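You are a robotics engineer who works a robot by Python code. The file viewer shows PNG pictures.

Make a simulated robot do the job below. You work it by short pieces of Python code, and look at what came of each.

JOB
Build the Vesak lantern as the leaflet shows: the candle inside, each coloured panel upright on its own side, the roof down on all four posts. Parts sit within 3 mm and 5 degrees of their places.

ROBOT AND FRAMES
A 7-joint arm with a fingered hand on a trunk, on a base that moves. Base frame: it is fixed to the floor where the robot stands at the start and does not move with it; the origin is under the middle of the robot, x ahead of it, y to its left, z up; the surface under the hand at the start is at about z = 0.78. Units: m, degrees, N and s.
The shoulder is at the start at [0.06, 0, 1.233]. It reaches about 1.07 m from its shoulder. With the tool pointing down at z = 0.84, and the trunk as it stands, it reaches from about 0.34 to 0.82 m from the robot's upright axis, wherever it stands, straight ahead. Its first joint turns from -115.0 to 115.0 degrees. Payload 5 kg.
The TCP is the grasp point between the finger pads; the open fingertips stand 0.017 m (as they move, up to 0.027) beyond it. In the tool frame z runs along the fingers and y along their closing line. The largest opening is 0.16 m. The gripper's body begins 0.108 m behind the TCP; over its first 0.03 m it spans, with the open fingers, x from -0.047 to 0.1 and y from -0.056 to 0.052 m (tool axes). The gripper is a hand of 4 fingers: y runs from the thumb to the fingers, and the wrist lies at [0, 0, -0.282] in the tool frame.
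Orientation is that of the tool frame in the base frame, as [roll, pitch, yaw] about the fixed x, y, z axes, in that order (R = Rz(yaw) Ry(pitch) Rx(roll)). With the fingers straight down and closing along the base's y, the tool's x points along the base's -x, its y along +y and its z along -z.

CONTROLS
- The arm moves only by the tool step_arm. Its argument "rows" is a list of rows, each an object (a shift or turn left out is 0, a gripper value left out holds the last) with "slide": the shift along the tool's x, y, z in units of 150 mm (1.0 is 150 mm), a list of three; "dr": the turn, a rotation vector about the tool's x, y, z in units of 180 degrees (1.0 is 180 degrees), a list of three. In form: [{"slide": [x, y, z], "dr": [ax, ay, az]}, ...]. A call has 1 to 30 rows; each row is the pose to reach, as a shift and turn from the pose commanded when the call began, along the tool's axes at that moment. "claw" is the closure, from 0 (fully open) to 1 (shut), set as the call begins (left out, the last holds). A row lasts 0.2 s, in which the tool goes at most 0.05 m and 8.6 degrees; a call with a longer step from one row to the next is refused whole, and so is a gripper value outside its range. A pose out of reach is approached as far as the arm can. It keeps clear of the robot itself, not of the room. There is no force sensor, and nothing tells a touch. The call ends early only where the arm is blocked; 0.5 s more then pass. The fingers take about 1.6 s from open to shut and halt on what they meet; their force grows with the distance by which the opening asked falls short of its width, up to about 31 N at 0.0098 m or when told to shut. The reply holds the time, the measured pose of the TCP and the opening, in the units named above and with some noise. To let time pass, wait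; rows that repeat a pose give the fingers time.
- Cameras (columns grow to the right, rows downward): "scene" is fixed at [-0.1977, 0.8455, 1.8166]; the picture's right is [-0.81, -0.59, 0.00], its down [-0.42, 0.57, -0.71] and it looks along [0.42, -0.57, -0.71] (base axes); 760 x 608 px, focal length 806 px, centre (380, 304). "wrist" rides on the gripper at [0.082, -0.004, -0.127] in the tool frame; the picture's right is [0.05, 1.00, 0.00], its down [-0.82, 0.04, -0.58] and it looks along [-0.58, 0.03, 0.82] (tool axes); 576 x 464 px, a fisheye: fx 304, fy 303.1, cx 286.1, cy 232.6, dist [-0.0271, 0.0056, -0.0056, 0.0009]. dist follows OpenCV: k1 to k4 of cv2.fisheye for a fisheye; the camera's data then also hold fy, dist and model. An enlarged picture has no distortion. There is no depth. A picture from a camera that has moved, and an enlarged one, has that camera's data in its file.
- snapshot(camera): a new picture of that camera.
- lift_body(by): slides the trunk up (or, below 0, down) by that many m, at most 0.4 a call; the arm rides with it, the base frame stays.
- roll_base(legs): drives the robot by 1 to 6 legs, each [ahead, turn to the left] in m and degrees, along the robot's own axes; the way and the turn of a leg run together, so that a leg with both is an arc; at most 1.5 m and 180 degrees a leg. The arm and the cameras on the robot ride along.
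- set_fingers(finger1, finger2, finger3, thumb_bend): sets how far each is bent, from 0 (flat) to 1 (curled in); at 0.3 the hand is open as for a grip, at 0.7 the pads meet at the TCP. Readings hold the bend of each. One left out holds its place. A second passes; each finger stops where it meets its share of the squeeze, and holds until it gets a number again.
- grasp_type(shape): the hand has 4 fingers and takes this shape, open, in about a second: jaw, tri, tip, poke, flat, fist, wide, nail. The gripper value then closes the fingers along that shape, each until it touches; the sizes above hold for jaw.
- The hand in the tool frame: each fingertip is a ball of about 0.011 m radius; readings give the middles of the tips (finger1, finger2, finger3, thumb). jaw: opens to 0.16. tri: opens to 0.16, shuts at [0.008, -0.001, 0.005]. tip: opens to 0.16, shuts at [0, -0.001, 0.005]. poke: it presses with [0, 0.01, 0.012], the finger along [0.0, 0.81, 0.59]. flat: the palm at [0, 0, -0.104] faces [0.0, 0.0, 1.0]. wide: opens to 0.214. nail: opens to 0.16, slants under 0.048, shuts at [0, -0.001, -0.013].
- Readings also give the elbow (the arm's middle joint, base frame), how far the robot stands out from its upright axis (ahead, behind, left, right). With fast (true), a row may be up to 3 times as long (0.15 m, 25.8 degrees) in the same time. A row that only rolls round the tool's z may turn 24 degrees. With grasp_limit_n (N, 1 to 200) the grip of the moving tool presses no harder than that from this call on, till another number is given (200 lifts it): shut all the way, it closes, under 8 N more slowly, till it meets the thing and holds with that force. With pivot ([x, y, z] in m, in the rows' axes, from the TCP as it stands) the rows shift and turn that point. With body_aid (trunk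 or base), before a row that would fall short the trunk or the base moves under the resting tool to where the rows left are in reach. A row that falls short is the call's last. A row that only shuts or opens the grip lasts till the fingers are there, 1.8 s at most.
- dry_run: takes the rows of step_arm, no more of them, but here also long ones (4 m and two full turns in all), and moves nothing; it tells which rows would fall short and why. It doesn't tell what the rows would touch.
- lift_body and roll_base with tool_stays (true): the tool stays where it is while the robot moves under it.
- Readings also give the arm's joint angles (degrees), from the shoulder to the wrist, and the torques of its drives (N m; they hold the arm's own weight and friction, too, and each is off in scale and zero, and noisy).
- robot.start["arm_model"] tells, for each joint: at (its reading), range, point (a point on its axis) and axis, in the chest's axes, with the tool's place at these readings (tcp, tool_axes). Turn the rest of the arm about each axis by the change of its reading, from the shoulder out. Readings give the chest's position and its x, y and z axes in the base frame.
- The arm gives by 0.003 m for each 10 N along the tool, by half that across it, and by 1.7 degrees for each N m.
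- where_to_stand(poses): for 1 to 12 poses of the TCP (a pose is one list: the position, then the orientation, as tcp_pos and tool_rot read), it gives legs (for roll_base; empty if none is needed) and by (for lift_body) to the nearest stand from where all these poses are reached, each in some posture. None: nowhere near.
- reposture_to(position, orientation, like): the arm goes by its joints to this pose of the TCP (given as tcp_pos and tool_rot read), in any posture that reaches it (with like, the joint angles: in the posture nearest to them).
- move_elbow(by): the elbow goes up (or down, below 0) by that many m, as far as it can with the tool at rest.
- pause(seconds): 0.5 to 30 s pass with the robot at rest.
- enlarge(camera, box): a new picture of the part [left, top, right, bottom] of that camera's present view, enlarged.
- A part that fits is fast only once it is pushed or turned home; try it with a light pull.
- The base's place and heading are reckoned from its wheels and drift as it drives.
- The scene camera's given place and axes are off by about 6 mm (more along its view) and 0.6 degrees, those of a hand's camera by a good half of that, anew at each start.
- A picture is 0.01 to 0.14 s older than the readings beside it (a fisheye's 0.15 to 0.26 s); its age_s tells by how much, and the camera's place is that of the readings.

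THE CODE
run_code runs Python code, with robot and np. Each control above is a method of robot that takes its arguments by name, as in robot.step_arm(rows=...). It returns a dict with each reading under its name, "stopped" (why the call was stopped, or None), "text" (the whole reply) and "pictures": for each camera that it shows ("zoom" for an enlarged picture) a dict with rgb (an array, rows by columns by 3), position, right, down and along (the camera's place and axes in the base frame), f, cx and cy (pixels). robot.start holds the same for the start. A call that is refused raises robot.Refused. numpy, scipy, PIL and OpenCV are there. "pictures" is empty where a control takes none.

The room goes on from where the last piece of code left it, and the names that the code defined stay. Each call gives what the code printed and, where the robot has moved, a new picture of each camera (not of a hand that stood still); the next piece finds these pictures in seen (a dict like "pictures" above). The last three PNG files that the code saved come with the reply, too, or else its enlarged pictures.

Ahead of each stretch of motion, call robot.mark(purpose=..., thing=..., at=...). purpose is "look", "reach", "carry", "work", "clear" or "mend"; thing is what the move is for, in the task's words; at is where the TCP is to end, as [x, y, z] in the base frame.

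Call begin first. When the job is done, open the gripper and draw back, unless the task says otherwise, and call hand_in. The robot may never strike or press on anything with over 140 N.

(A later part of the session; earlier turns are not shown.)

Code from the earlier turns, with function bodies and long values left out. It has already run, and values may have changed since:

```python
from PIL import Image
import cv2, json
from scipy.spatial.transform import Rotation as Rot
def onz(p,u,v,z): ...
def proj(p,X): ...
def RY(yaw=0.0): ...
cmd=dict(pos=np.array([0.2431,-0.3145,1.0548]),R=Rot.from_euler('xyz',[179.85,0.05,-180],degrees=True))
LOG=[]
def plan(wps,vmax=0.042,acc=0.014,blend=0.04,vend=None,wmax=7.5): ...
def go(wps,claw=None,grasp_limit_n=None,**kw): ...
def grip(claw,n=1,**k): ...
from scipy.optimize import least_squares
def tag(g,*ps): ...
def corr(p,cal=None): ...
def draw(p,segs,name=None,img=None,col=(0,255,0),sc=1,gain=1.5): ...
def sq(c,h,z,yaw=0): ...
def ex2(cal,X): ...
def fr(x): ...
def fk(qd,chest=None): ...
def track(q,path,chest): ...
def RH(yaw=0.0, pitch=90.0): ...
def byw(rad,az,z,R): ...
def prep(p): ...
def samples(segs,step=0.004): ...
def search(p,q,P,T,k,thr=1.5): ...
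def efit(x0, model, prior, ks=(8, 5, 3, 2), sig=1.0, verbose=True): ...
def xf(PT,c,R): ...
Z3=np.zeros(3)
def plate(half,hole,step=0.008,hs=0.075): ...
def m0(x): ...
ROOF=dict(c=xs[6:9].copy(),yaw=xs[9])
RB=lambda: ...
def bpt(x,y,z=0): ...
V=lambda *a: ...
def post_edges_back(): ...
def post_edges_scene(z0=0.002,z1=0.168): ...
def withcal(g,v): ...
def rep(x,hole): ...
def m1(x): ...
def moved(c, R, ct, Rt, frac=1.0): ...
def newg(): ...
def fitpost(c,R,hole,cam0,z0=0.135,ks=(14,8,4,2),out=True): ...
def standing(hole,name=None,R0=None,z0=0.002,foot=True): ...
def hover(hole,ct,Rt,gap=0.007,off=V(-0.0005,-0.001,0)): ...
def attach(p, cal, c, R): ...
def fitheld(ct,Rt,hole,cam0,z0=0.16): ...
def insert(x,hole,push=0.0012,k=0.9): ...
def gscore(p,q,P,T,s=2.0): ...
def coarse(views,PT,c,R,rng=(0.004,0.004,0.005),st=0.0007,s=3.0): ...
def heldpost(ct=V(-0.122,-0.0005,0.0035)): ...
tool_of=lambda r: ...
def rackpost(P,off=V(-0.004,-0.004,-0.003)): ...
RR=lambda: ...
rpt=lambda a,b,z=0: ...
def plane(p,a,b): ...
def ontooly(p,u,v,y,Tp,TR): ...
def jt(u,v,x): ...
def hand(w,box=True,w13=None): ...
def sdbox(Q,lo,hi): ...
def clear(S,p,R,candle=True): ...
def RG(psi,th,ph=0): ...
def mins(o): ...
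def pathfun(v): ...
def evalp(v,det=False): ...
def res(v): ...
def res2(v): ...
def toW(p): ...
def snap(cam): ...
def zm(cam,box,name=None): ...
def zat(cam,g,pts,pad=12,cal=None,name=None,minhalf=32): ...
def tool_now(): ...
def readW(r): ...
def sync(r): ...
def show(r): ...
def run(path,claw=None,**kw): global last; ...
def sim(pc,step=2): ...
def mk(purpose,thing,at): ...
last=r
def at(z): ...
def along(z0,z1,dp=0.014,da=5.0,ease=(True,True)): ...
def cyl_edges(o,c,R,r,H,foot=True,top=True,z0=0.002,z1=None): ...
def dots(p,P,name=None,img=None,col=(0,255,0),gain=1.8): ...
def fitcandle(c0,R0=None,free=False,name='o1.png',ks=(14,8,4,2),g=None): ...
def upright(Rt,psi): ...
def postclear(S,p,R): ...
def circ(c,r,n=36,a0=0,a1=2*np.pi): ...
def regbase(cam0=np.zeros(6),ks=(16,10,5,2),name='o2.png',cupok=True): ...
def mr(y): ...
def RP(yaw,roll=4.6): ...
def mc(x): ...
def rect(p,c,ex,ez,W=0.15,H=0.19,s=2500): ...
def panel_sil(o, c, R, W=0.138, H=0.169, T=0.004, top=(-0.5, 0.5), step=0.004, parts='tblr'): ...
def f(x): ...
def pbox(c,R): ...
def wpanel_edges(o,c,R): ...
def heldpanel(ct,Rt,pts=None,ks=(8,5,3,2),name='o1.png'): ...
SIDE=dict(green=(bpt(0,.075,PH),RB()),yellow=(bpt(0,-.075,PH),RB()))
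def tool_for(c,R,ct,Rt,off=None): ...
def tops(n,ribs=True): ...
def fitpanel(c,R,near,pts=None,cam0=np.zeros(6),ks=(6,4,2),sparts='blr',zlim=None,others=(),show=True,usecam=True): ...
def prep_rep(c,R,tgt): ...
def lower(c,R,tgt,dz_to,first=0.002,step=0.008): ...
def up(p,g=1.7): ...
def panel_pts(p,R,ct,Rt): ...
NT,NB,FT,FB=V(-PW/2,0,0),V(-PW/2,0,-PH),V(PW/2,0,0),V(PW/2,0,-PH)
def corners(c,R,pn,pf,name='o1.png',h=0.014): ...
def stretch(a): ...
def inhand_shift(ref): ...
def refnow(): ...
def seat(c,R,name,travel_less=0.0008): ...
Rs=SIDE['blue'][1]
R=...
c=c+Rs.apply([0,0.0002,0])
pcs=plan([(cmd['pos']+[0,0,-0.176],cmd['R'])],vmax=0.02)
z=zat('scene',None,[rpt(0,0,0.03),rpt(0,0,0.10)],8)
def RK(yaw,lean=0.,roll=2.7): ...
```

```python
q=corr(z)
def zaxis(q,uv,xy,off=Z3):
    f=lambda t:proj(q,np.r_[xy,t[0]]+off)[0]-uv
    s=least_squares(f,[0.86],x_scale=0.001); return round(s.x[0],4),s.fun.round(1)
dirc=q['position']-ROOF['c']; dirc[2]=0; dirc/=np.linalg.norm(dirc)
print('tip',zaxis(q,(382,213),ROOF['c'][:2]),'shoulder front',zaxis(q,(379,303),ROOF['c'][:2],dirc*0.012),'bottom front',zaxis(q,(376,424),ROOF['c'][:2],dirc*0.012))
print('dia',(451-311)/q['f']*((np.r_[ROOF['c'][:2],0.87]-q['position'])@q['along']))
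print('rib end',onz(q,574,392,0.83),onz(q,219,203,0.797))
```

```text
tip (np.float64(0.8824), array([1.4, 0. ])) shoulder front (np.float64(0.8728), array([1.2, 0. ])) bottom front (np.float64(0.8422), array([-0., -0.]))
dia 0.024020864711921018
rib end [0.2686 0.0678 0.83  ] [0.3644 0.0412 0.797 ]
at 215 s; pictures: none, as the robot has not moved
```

```python
Rk=RK(38.1,6,2.5); gK=V(0.2928+0.002,0.0939+0.002,0.8645)
wp=[(V(cmd['pos'][0],cmd['pos'][1],1.06),cmd['R']),(V(0.295,0.14,1.05),Rk),(gK+[0,0,0.07],Rk),(gK,Rk)]
pc=plan(wp,vend=(0.008,0.02)); ok=sim(pc,2); dm=1
for p,R_ in pc: d=postclear(hand(0.05),p-V(0.004,0.003,0),R_); dm=min(dm,d.min()); print(p.round(3),(d*1e3).round(0))
if ok and dm>0.012:
    mk('clear','blue panel',cmd['pos']+[0,0,0.07]); grip(0.82)
    mk('reach','roof',gK); run(pc,claw=0.69)
    g=newg(); K=zm('wrist',[200,130,370,300]); tag(g,K); Image.fromarray(up(K,1.4)).save('o1.png')
    z=zat('scene',None,[rpt(0,0,0.03),rpt(0,0,0.10)],20); Image.fromarray(up(z,1.5)).save('o2.png')
```

```text
[0.19  0.358 0.975] [ -18.   31.   49.  128.  -42.   43. -103.] 0.0001 elbow [0.22 0.1  1.55] wrist [0.22 0.36 1.26]
[0.19  0.357 1.027] [ -12.   25.   56.  127.  -37.   50. -110.] 0.0 elbow [0.19 0.07 1.57] wrist [0.22 0.36 1.31]
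[0.21  0.316 1.058] [  -0.   17.   61.  130.  -29.   54. -114.] 0.0 elbow [0.15 0.04 1.6 ] wrist [0.24 0.32 1.34]
[0.239 0.256 1.055] [   9.   11.   59.  134.  -23.   52. -114.] 0.0 elbow [0.12 0.02 1.61] wrist [0.27 0.26 1.34]
[0.268 0.196 1.053] [  17.    8.   55.  137.  -19.   52. -113.] 0.0 elbow [0.1  0.01 1.61] wrist [0.3  0.2  1.33]
[0.292 0.142 1.038] [  21.    9.   49.  138.  -21.   49. -107.] 0.0 elbow [ 0.11 -0.    1.61] wrist [0.32 0.15 1.32]
[0.295 0.108 0.966] [ 17.  20.  40. 142. -33.  36. -95.] 0.0 elbow [ 0.18 -0.02  1.59] wrist [0.33 0.12 1.25]
[0.295 0.096 0.901] [  7.  30.  27. 142. -45.  25. -81.] 0.0 elbow [ 0.24 -0.01  1.55] wrist [0.33 0.1  1.18]
[0.295 0.096 0.878] [  3.  34.  23. 141. -48.  21. -76.] 0.0002 elbow [0.26 0.   1.53] wrist [0.33 0.1  1.16]
[0.295 0.096 0.864] [  1.  36.  20. 140. -49.  19. -73.] 0.0001 elbow [0.27 0.01 1.52] wrist [0.33 0.1  1.14]
[0.295 0.096 0.864] [  1.  36.  20. 140. -49.  19. -73.] 0.0001 elbow [0.27 0.01 1.52] wrist [0.33 0.1  1.14]
19 every row is in reach
[0.19  0.358 0.975] [93. 34. 29. 91.]
[0.19  0.358 0.995] [101.  39.  34.  99.]
[0.19  0.357 1.027] [116.  52.  48. 115.]
[0.197 0.342 1.054] [114.  62.  72. 130.]
[0.21  0.316 1.058] [ 96.  58.  87. 145.]
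[0.224 0.286 1.057] [ 83.  54. 107. 166.]
[0.239 0.256 1.055] [ 80.  53. 132. 172.]
[0.253 0.226 1.054] [ 91.  62. 159. 181.]
[0.268 0.196 1.053] [ 91.  80. 186. 196.]
[0.282 0.167 1.051] [ 90. 105. 215. 213.]
[0.292 0.142 1.038] [ 96. 120. 237. 227.]
[0.295 0.122 1.004] [ 97. 122. 246. 235.]
[0.295 0.108 0.966] [ 99. 122. 250. 240.]
[0.295 0.098 0.929] [101. 122. 255. 245.]
[0.295 0.096 0.901] [102. 123. 257. 247.]
[0.295 0.096 0.885] [102. 123. 257. 247.]
[0.295 0.096 0.878] [102. 123. 257. 247.]
[0.295 0.096 0.87 ] [102. 123. 257. 247.]
[0.295 0.096 0.864] [102. 123. 257. 247.]
t 216.0 tcpW [0.191  0.3576 0.9711] -cmd mm [ 1.1 -0.   2.8] deg [0.33 0.   0.07] w 0.0283 q [-18.7, 31.8, 48.1, 128.6, -43.0, 42.0, -101.7]
t 220.2 tcpW [0.295  0.0968 0.8679] -cmd mm [0.2 0.9 3.4] deg [0.   0.14 0.07] w 0.0495 q [-0.1, 35.9, 19.4, 140.3, -47.8, 19.0, -74.7]
at 220 s; pictures: scene, wrist, o1.png, o2.png
```

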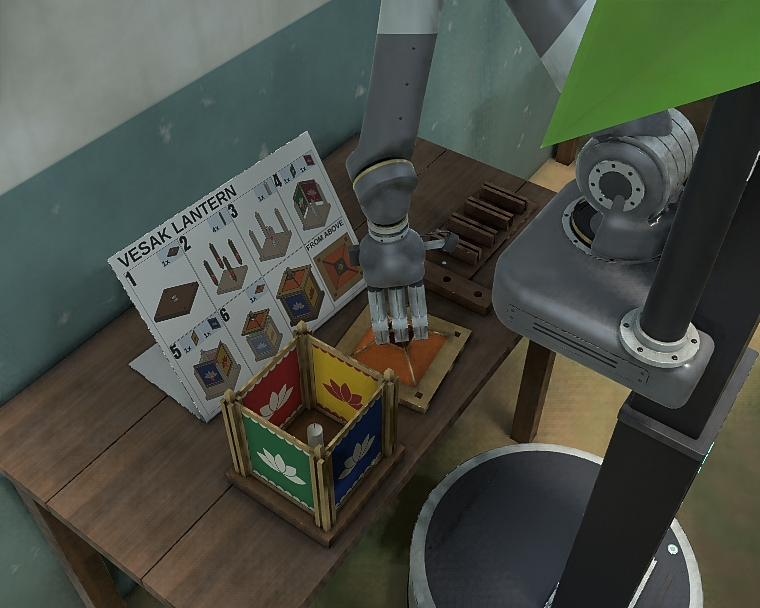

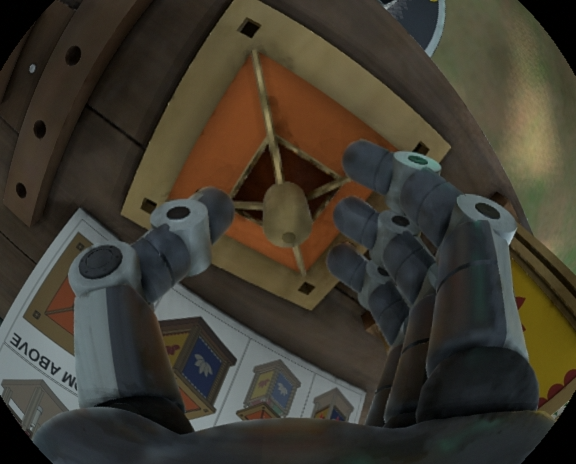

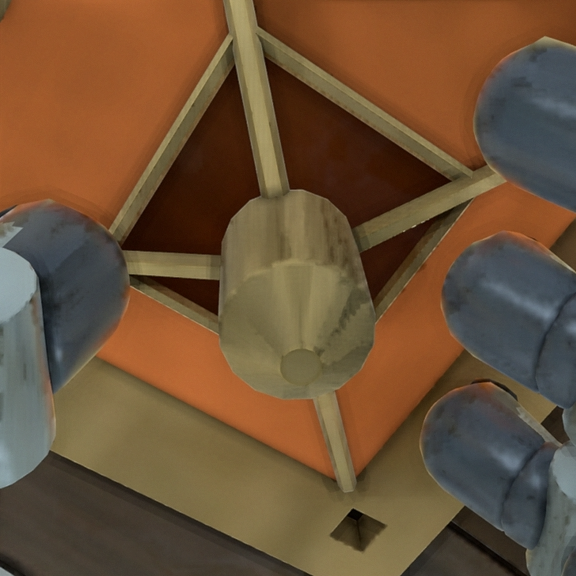

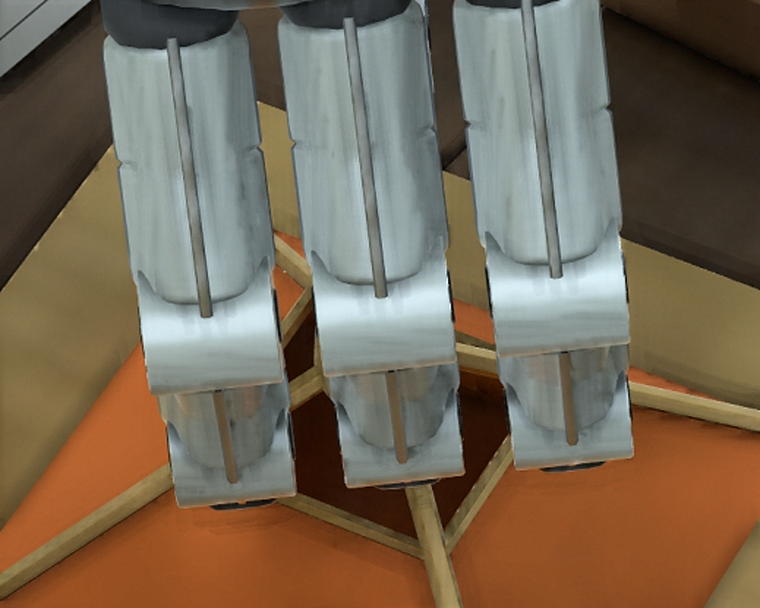

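```python
HS=[V(-.075,-.075,0),V(.075,-.075,0),V(.075,.075,0),V(-.075,.075,0)]  # B, A, D, C
KT=V(0,0,0.0882)
def roofmodel():
    a=plate(0.095,0.0057,step=0.005); b=circ(KT,0.003,12); return np.r_[a[0],b[0]],np.r_[a[1],b[1]]
RM=roofmodel()
def rsegs(c,R):
    S=sq(Z3,0.095,0)+sum([sq(h,0.0057,0) for h in HS],[]); S=[(c+R.apply(a),c+R.apply(b)) for a,b in S]
    P=c+R.apply(circ(KT,0.003,12)[0]); return S+list(zip(P,np.roll(P,1,0)))
def heldroof(ct,Rt,pts=None,ks=(6,4,2),name='o1.png'):
    g=newg(); Tp,TR=tool_now(); c=Tp+TR.apply(ct); R=TR*Rt; F=snap('wrist'); tag(g,F); qf=corr(F)
    pose=lambda x:(c+x[:3],R*Rot.from_rotvec(x[3:])); pr=lambda x:x/[.01,.01,.01,.1,.1,.1]; x=np.zeros(6)
    if pts is not None:
        f=lambda x:np.r_[np.concatenate([proj(qf,pose(x)[0]+pose(x)[1].apply(P))[0]-uv for P,uv in pts]),pr(x)]
        s=least_squares(f,x,x_scale=0.001); x=s.x; print('pts res',s.fun[:-6].round(1))
    c_,R_=pose(x); Zs=[zat('wrist',g,[c_+R_.apply(h)],0,minhalf=42) for h in HS+[KT]]; Q=[corr(z) for z in Zs]
    x,sd=efit(x,lambda x:[(z,q,*xf(RM,*pose(x))) for z,q in zip(Zs,Q)],pr,ks=ks)
    c,R=pose(x); ct,Rt=TR.inv().apply(c-Tp),TR.inv()*R
    if name:
        ims=[cv2.resize(draw(z,rsegs(c,R),gain=1.4),(576,576)) for z in Zs]; Image.fromarray(np.vstack([np.hstack(ims[:3]),np.hstack(ims[3:]+[ims[4]*0])])).save(name)
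    # where the knob's axis crosses the pinch plane
    ax=Rt.apply([0,0,1]); t=(0.005-ct[2])/ax[2]; print('axis at the pinch (tool)',(ct+t*ax).round(4),'height over plate',round(t,4),'roof W',c.round(4),R.as_euler('xyz',degrees=True).round(2),'sd',(sd*1e3).round(1))
    return ct,Rt
Tp,TR=tool_now()
ct,Rt=heldroof(TR.inv().apply(ROOF['c']+[0.002,0.002,0.002]-Tp),TR.inv()*RR(),pts=[(HS[0],(249,28)),(HS[1],(148,205)),(HS[2],(306,288)),(HS[3],(422,150)),(KT,(288.5,238))])
print(last['fingertips'])
```

```text
pts res [ 0.1 -1.1  0.5  0.6  0.4 -0.1 -0.8  0.7 -0.2 -0.1]
  view W77 n 34 / 228 med|e| 0.34 in1px 0.71
  view W77 n 27 / 228 med|e| 0.29 in1px 0.7
  view W77 n 32 / 228 med|e| 0.28 in1px 0.91
  view W77 n 25 / 228 med|e| 0.17 in1px 0.88
  view W77 n 12 / 228 med|e| 0.45 in1px 0.92
axis at the pinch (tool) [-0.0018  0.0004  0.005 ] height over plate 0.0649 roof W [0.2948 0.0979 0.7961] [-0.19 -0.11  7.78] sd [0.  0.  0.  0.3 0.3 0.2]
[[0.0305, 0.035, 0.0058], [0.0, 0.0344, 0.006], [-0.0301, 0.035, 0.0064], [0.0001, -0.0375, 0.0039]]
at 220 s; pictures: o1.png
```

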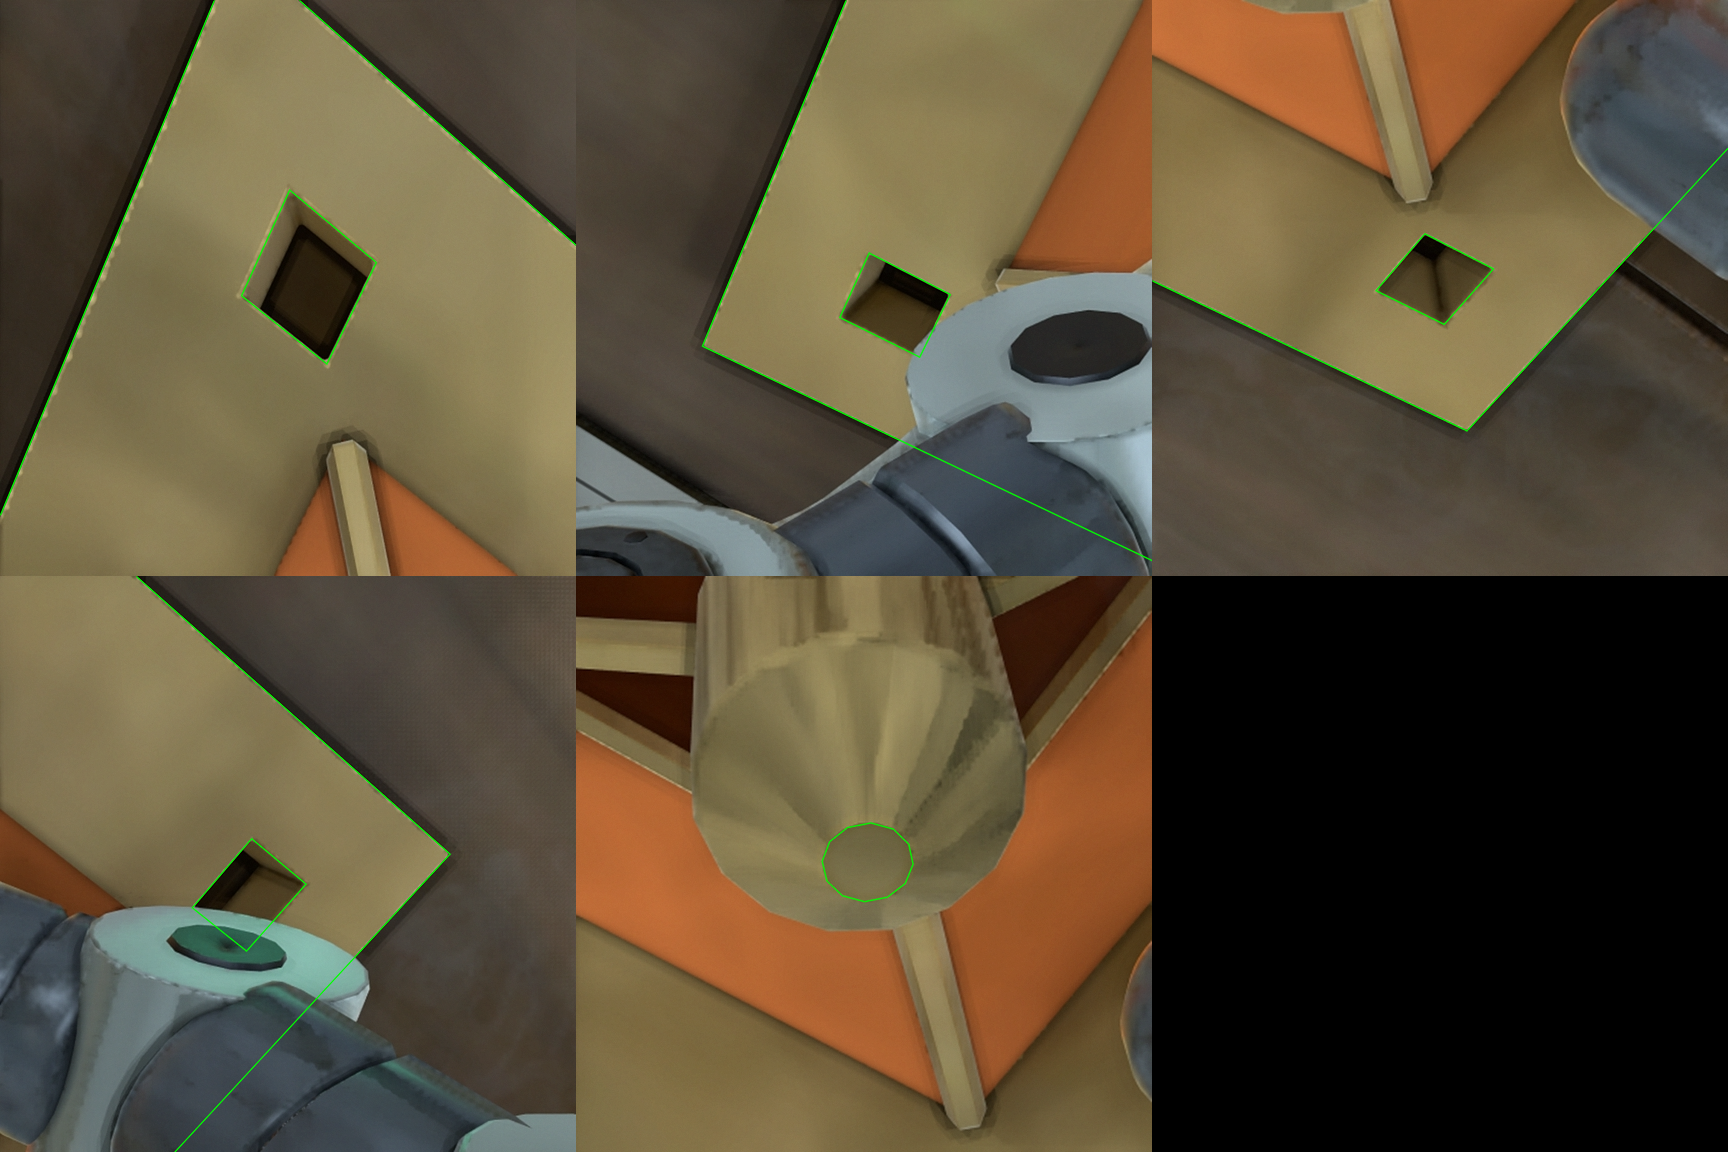

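```python
d=cmd['R'].apply([-0.0018,0.001,0]); d[2]=-0.0005
run([(cmd['pos']+d,cmd['R'])],claw=0.8,grasp_limit_n=16); grip(1.0)
print(last['fingertips'])
Tp,TR=tool_now()
ct,Rt=heldroof(ct+V(0.0018,-0.001,-0.0005),Rt,ks=(12,8,4,2))
```

```text
t 220.9 tcpW [0.2957 0.0971 0.865 ] -cmd mm [ 0.1 -0.7  1. ] deg [0.   0.14 0.07] w 0.0372 q [-0.4, 36.0, 19.2, 140.1, -47.8, 19.0, -74.5]
t 222.2 tcpW [0.2958 0.0973 0.8651] -cmd mm [ 0.2 -0.5  1.1] deg [0.   0.14 0.07] w 0.016 q [-0.4, 36.0, 19.2, 140.1, -47.8, 18.9, -74.5]
[[0.03, 0.015, 0.0065], [0.0002, 0.0226, 0.0057], [-0.0302, 0.011, 0.0057], [0.0001, -0.0229, 0.0041]]
  view W78 n 33 / 228 med|e| 0.21 in1px 0.82
  view W78 n 33 / 228 med|e| 0.2 in1px 0.67
  view W78 n 23 / 228 med|e| 0.3 in1px 0.83
  view W78 n 32 / 228 med|e| 0.31 in1px 0.88
  view W78 n 10 / 228 med|e| 0.49 in1px 0.6
axis at the pinch (tool) [-0.0004  0.0004  0.005 ] height over plate 0.0643 roof W [0.2969 0.0977 0.7966] [-0.12 -0.04  7.8 ] sd [0.  0.  0.  0.3 0.3 0.2]
at 222 s; pictures: scene, wrist, o1.png
```

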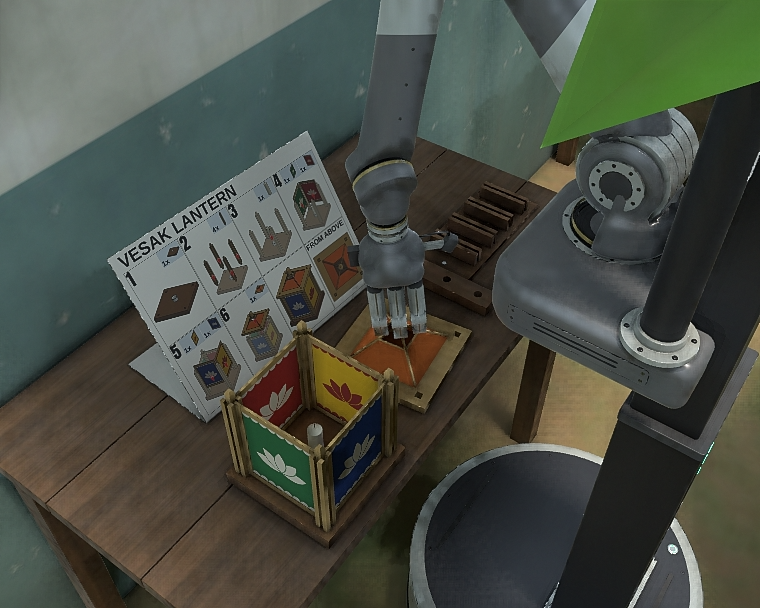

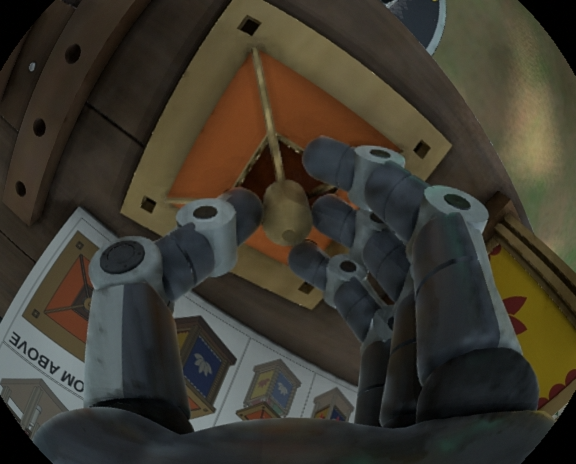

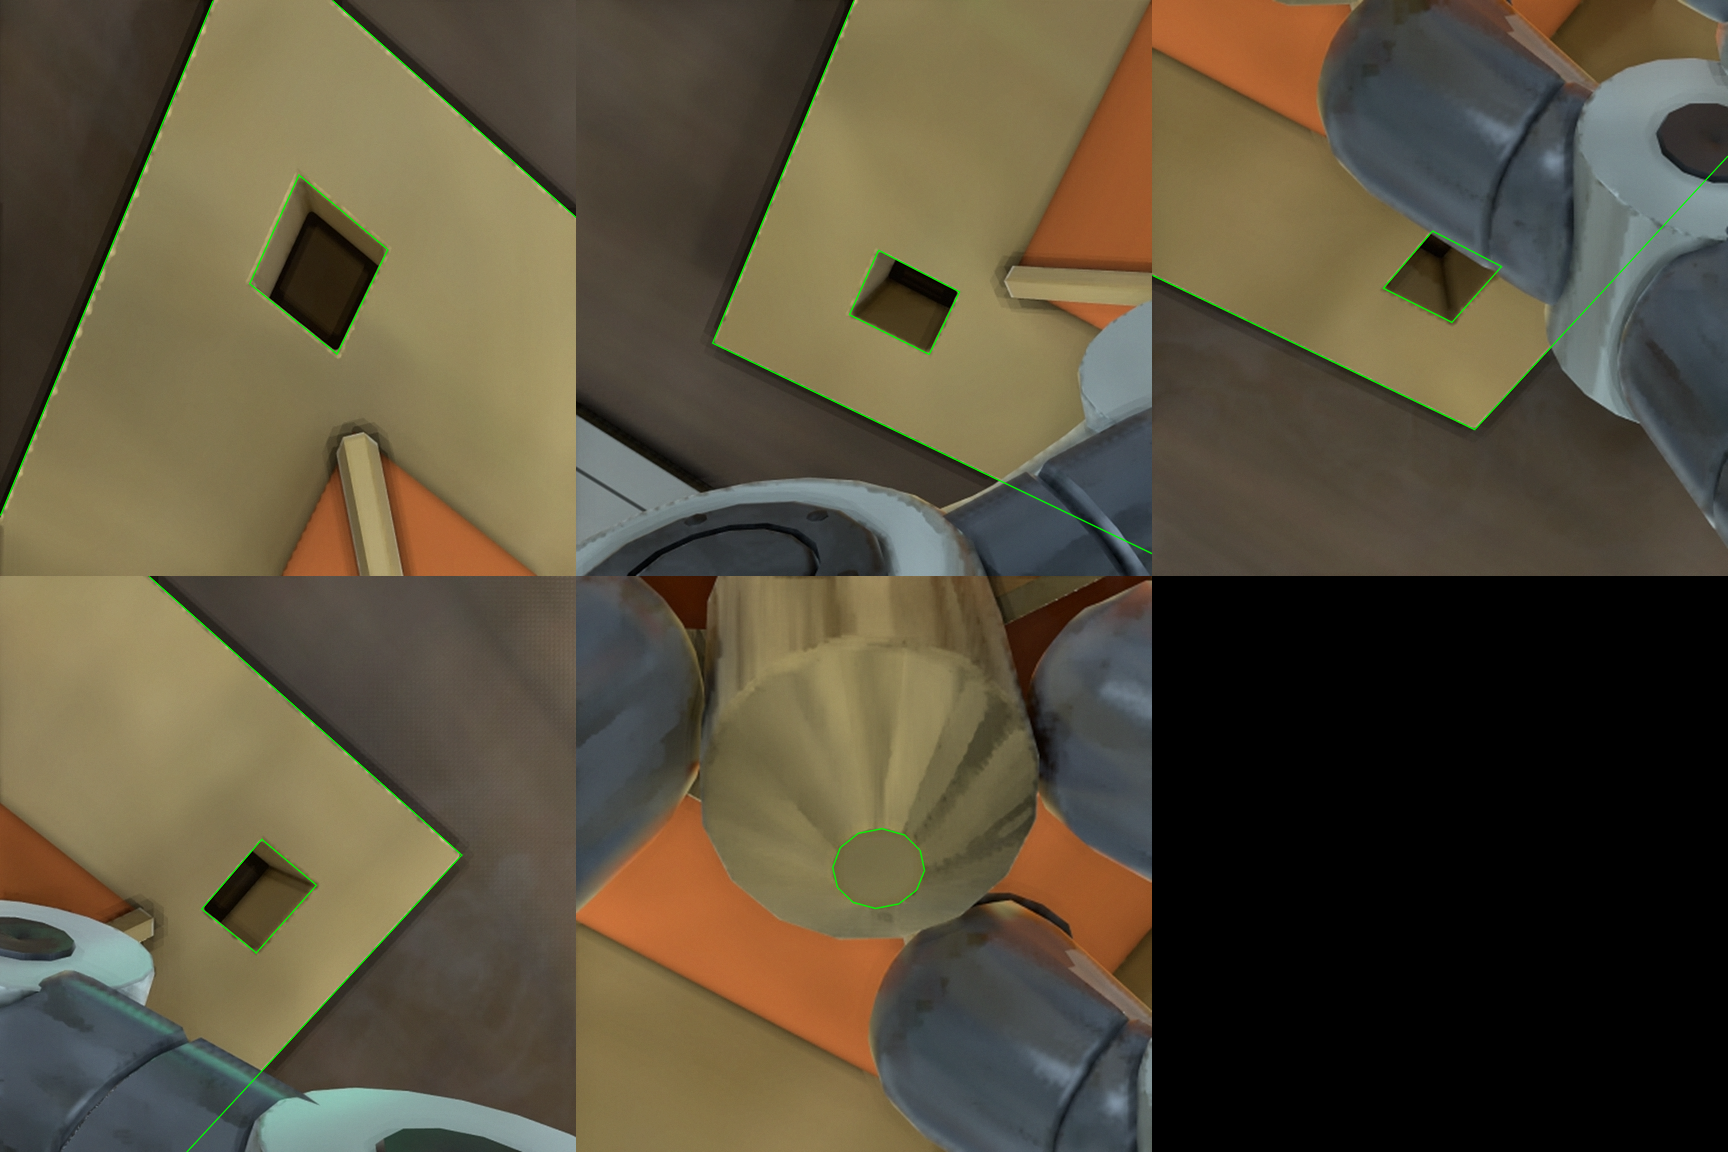

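```python
mk('carry','roof',bpt(0,0,0.184+0.069)+[0.004,0.003,0])
tq0=np.array(last['joint torques'])
go([(cmd['pos']+[0,0,0.025],cmd['R'])],vmax=0.012,acc=0.004)
print(last['fingertips'],np.array(last['joint torques'])-tq0)
ct1,Rt1=ct.copy(),Rt
ct,Rt=heldroof(ct,Rt,ks=(14,8,4,2))
print('shift',((ct-ct1)*1e3).round(1),np.degrees((Rt*Rt1.inv()).as_rotvec()).round(2))
```

```text
t 223.6 tcpW [0.2941 0.0983 0.8904] -cmd mm [-1.5  0.5  1.4] deg [0.   0.14 0.07] w 0.01 q [4.3, 32.2, 24.4, 141.1, -45.2, 23.2, -79.3]
[[0.03, 0.0028, 0.0027], [0.0002, 0.0247, 0.0069], [-0.0305, -0.0016, 0.0025], [0.0006, -0.0161, 0.0025]] [ 0.48  0.55  0.61 -1.08  0.06  0.1   0.02]
  view W79 n 6 / 228 med|e| 0.51 in1px 1.0
  view W79 n 27 / 228 med|e| 0.96 in1px 0.56
  view W79 n 8 / 228 med|e| 1.15 in1px 0.38
  view W79 n 10 / 228 med|e| 0.84 in1px 0.6
axis at the pinch (tool) [-0.0016 -0.0003  0.005 ] height over plate 0.0655 roof W [0.2952 0.0984 0.8201] [0.3  0.62 8.1 ] sd [0.1 0.  0.1 1.4 1.4 0.4]
shift [-1.  -0.   1.2] [-0.64  0.28 -0.29]
at 224 s; pictures: scene, wrist, o1.png
```

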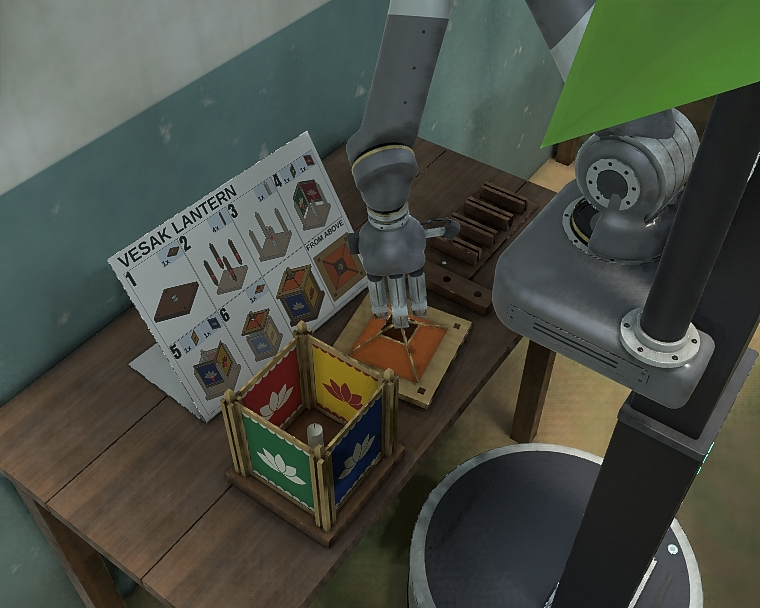

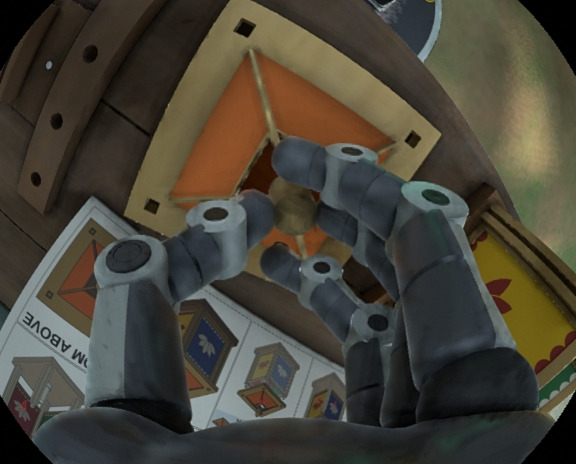

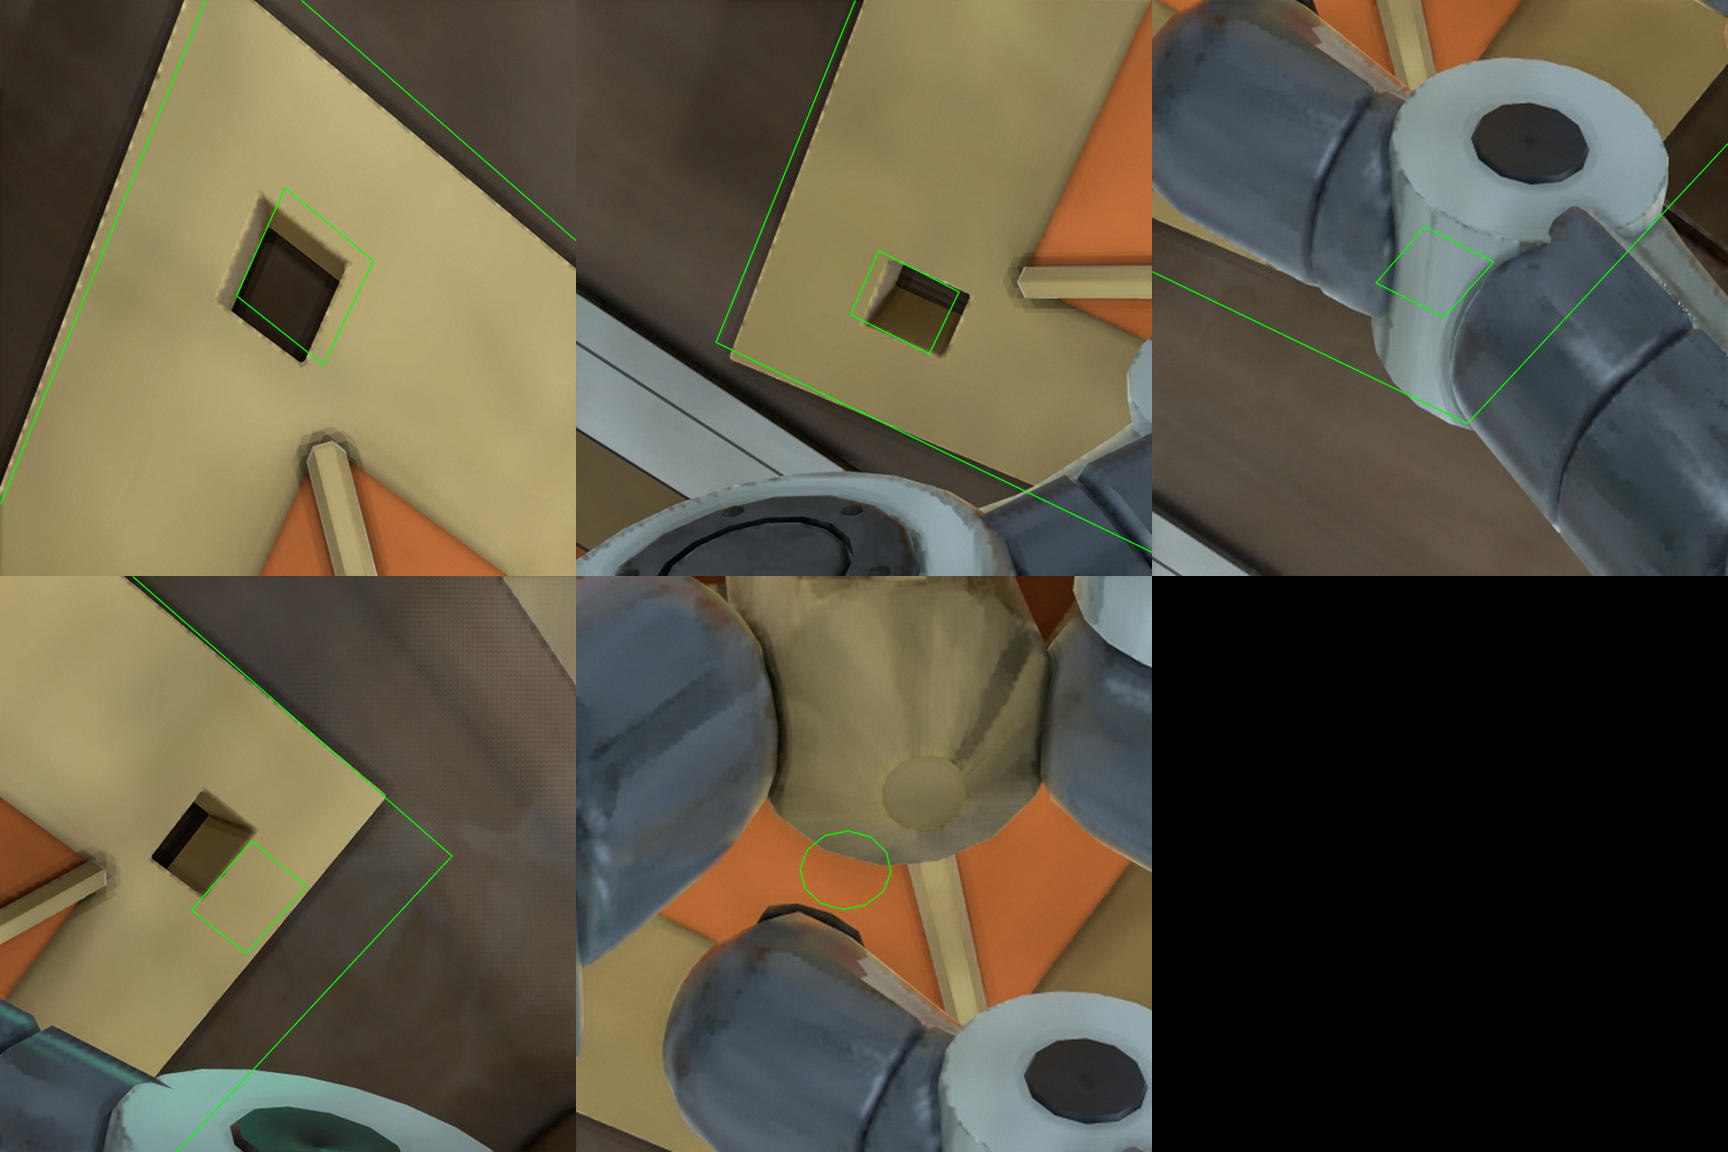

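```python
ct,Rt=heldroof(ct1,Rt1,pts=[(HS[0],(245,28)),(HS[1],(152,206)),(HS[3],(413,139)),(KT,(295,223))],ks=(6,4,2))
print('shift',((ct-ct1)*1e3).round(1),np.degrees((Rt*Rt1.inv()).as_rotvec()).round(2))
Tp,TR=tool_now(); c=Tp+TR.apply(ct); R=TR*Rt
print([ (c+R.apply([a*.095,b*.095,0]))[2].round(4) for a,b in((-1,-1),(1,-1),(1,1),(-1,1))],'(0.7965 = on the table)')
S=zat('scene',None,[c+R.apply([a*.1,b*.1,0]) for a in(-1,1) for b in(-1,1)]+[c+[0,0,.1]],8); draw(S,rsegs(c-[0.003,0.004,0.002],R),'o2.png')
print(last['text'])
for p,R_,r in LOG:
    if 100<r['time_s']<143: print(round(r['time_s'],1),r['gripper_width'],r['fingertips'],r['bend'])
```

```text
pts res [-0.7  0.2 -0.  -0.5  0.4  0.4  0.3 -0.1]
  view W80 n 36 / 228 med|e| 0.27 in1px 0.78
  view W80 n 36 / 228 med|e| 0.26 in1px 0.78
  view W80 n 12 / 228 med|e| 0.36 in1px 0.75
  view W80 n 35 / 228 med|e| 0.25 in1px 0.89
  view W80 n 8 / 228 med|e| 0.67 in1px 0.62
axis at the pinch (tool) [-0.0002  0.0044  0.005 ] height over plate 0.0745 roof W [0.2941 0.0974 0.8116] [-3.04 -1.21  9.86] sd [0.  0.  0.  0.4 0.4 0.2]
shift [-0.5 -0.6  9.8] [ 3.34  0.4  -1.61]
[np.float64(0.8146), np.float64(0.8186), np.float64(0.8086), np.float64(0.8045)] (0.7965 = on the table)
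time_s: 223.6
tcp_pos: [0.297, 0.0859, 0.8904]
tool_rot: [177.4, -6.1, -141.9]
gripper_width: 0.01
shape: jaw
bend: [0.73, 0.63, 0.74, 0.66]
fingertips: [[0.03, 0.0028, 0.0027], [0.0002, 0.0247, 0.0069], [-0.0305, -0.0016, 0.0025], [0.0006, -0.0161, 0.0025]]
joint angles: [4.3, 32.2, 24.4, 141.1, -45.2, 23.2, -79.3]
joint torques: [0.39, -13.25, 2.77, -5.85, -0.02, 0.14, 0.05]
elbow: [0.2558, -0.0157, 1.5401]
joints allow a turn about the tool's z of: [360.0, -110.0]
trunk travel left (down, up): [-0.841, 0.149]
robot x, y, heading: [-0.0391, -0.0066, -1.0]
stands out: [0.434, 0.302, 0.345, 0.345]
chest position: [-0.0427, -0.007, 1.2361]
chest axes: [[0.9998, -0.0198, 0.0], [0.0198, 0.9998, -0.0001], [0.0, 0.0001, 1.0]]
104.4 0.044 [[0.0298, 0.0328, 0.0061], [0.0001, 0.0328, 0.0067], [-0.0303, 0.0327, 0.0061], [0.0004, -0.0349, 0.0038]] [0.59, 0.59, 0.59, 0.59]
111.7 0.0394 [[0.0301, 0.0297, 0.0064], [-0.0003, 0.03, 0.0056], [-0.0303, 0.0294, 0.0059], [0.0003, -0.032, 0.0037]] [0.6, 0.6, 0.6, 0.6]
116.9 0.0394 [[0.0301, 0.0297, 0.0064], [-0.0003, 0.03, 0.0056], [-0.0303, 0.0294, 0.0059], [0.0003, -0.032, 0.0037]] [0.6, 0.6, 0.6, 0.6]
118.7 0.0394 [[0.0301, 0.0297, 0.0064], [-0.0003, 0.03, 0.0056], [-0.0303, 0.0294, 0.0059], [0.0003, -0.032, 0.0037]] [0.6, 0.6, 0.6, 0.6]
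119.1 0.0394 [[0.0301, 0.0297, 0.0064], [-0.0003, 0.03, 0.0056], [-0.0303, 0.0294, 0.0059], [0.0003, -0.032, 0.0037]] [0.6, 0.6, 0.6, 0.6]
120.8 0.013 [[0.0298, 0.0083, 0.0074], [0.0, 0.0192, 0.0071], [-0.0299, 0.013, 0.007], [-0.0002, -0.0237, 0.0044]] [0.71, 0.65, 0.69, 0.64]
122.3 0.0129 [[0.0294, 0.0043, 0.0053], [-0.0003, 0.0197, 0.0068], [-0.0309, 0.0078, 0.0055], [-0.0001, -0.022, 0.0025]] [0.72, 0.66, 0.71, 0.65]
130.6 0.0114 [[0.0294, 0.0043, 0.0053], [0.0002, 0.0188, 0.0071], [-0.0306, 0.0066, 0.0048], [-0.0007, -0.0218, 0.0048]] [0.72, 0.66, 0.71, 0.65]
132.5 0.0114 [[0.0294, 0.0043, 0.0053], [0.0002, 0.0188, 0.0071], [-0.0306, 0.0066, 0.0048], [-0.0007, -0.0218, 0.0048]] [0.72, 0.66, 0.71, 0.65]
134.2 0.0112 [[0.0294, 0.0043, 0.0053], [0.0002, 0.0188, 0.0071], [-0.0306, 0.0066, 0.0048], [-0.0007, -0.0218, 0.0048]] [0.72, 0.66, 0.71, 0.65]
134.6 0.0111 [[0.0294, 0.0043, 0.0053], [0.0002, 0.0188, 0.0071], [-0.0306, 0.0066, 0.0048], [-0.0007, -0.0218, 0.0048]] [0.72, 0.66, 0.71, 0.65]
135.7 0.0366 [[0.0294, 0.0278, 0.0073], [0.0011, 0.029, 0.0064], [-0.0298, 0.0277, 0.0063], [-0.0007, -0.0325, 0.0044]] [0.61, 0.61, 0.62, 0.61]
141.0 0.0333 [[0.0304, 0.0266, 0.0064], [0.0, 0.0268, 0.0065], [-0.03, 0.0277, 0.0072], [0.0002, -0.0286, 0.0039]] [0.62, 0.62, 0.62, 0.61]
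142.4 0.0251 [[0.0298, 0.0226, 0.0067], [0.0001, 0.0227, 0.0054], [-0.0303, 0.0215, 0.0058], [-0.0001, -0.0248, 0.0035]] [0.64, 0.64, 0.64, 0.64]
at 224 s; pictures: o1.png, o2.png
```

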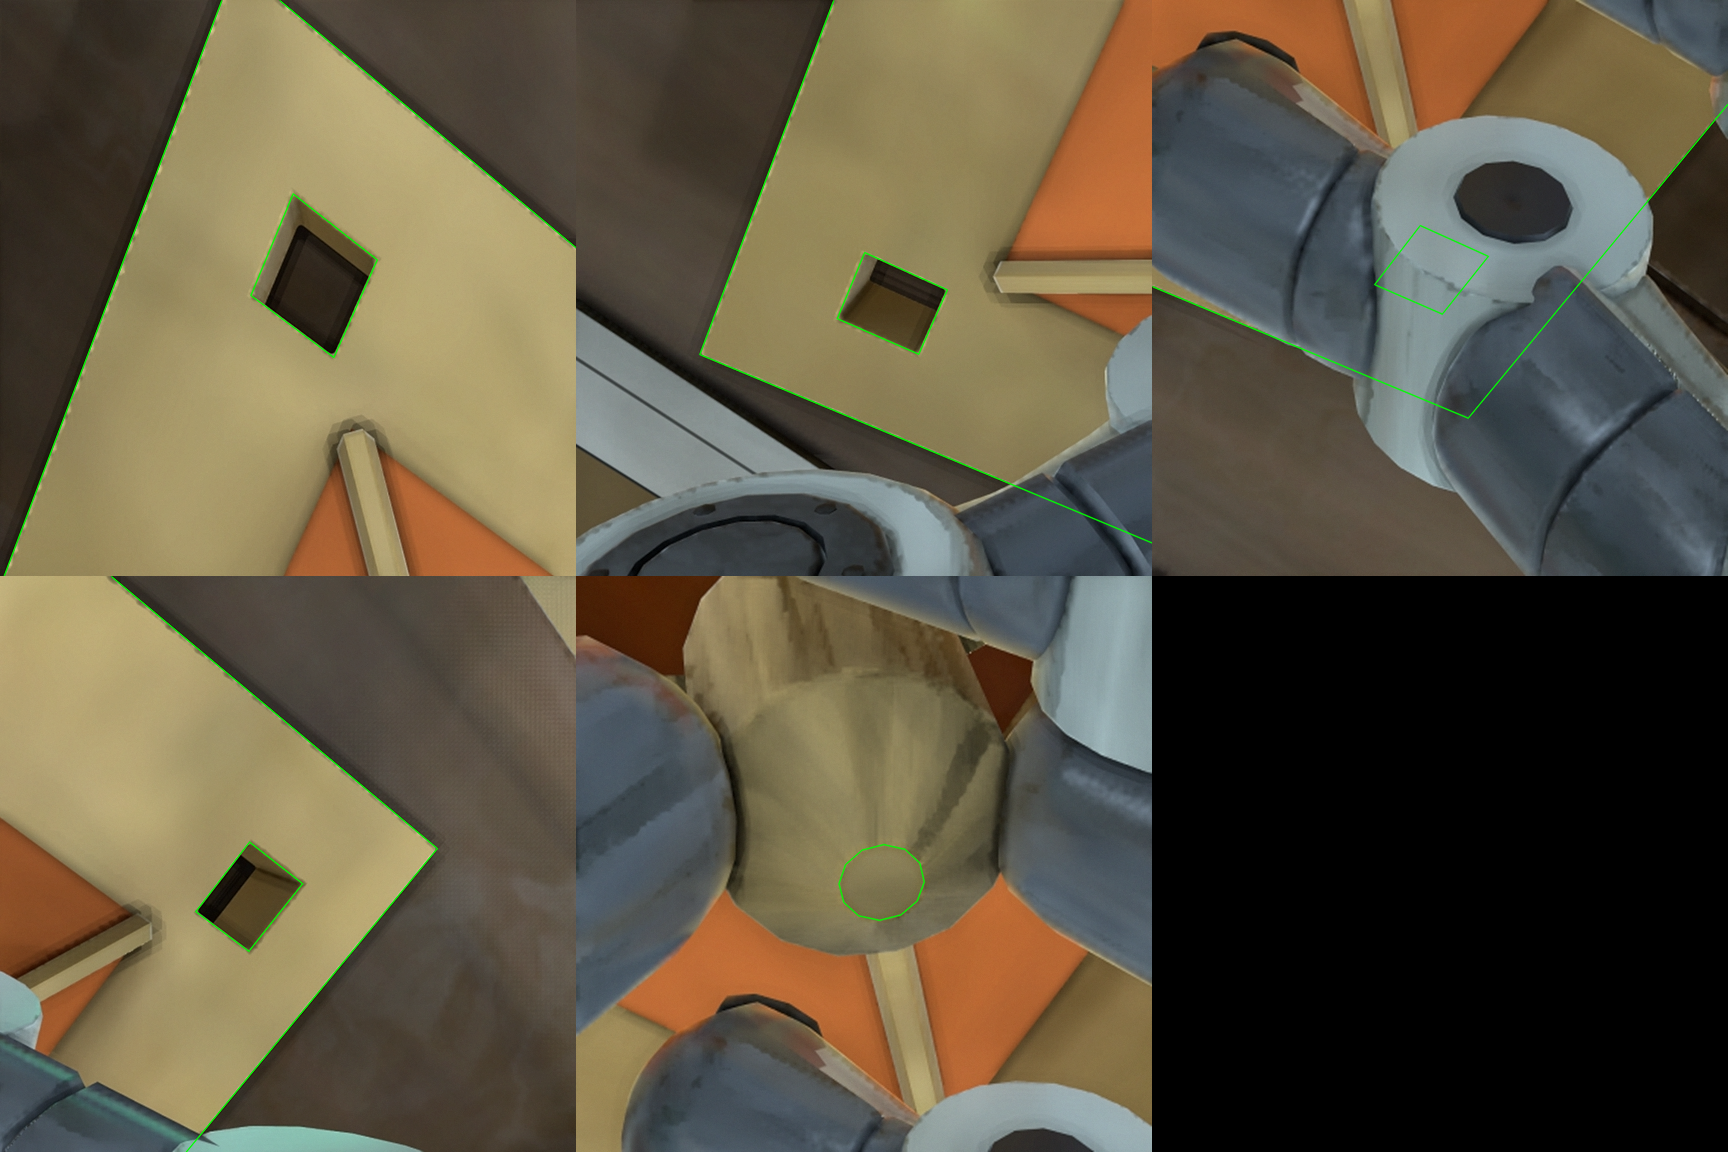

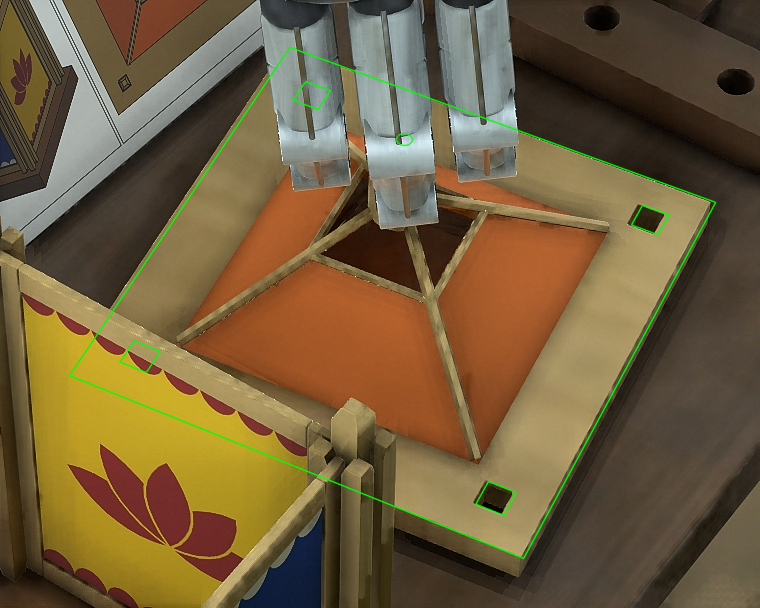

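```python
mk('mend','roof',cmd['pos']-[0,0,0.028])
yaw=R.as_euler('xyz',degrees=True)[2]; Rl=Rot.from_euler('z',yaw,degrees=True); cl=V(c[0],c[1],0.7962)
p,Rn=moved(c,R,cl,Rl); print(p-cmd['pos'])
run(plan([(p,Rn)],vmax=0.006,acc=0.003))
grip(0.76)
print(last['fingertips'])
Tp,TR=tool_now()
ct,Rt=heldroof(TR.inv().apply(cl+[0,0,0.0003]-Tp),TR.inv()*Rl,ks=(20,12,6,3,2))
```

```text
[ 0.0023 -0.0038 -0.0155]
t 224.9 tcpW [0.298  0.0942 0.8757] -cmd mm [0.1 0.2 2.2] deg [0.09 0.08 0.11] w 0.0094 q [8.9, 35.9, 25.4, 139.8, -44.6, 21.9, -83.3]
t 226.4 tcpW [0.2974 0.0941 0.876 ] -cmd mm [-0.5  0.1  2.5] deg [0.09 0.08 0.11] w 0.0386 q [8.7, 36.1, 25.2, 139.8, -44.8, 21.6, -83.0]
[[0.0304, 0.0289, 0.0064], [0.0002, 0.0303, 0.0064], [-0.03, 0.0293, 0.0057], [0.0003, -0.0312, 0.0034]]
  view W81 n 34 / 228 med|e| 0.27 in1px 0.68
  view W81 n 28 / 228 med|e| 0.22 in1px 0.89
  view W81 n 29 / 228 med|e| 0.36 in1px 0.93
  view W81 n 32 / 228 med|e| 0.29 in1px 0.97
  view W81 n 11 / 228 med|e| 0.51 in1px 0.82
axis at the pinch (tool) [-0.0002  0.004   0.005 ] height over plate 0.0735 roof W [0.2958 0.0962 0.7962] [-0.1  -0.04 10.22] sd [0.  0.  0.  0.3 0.3 0.2]
at 226 s; pictures: scene, wrist, o1.png
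```

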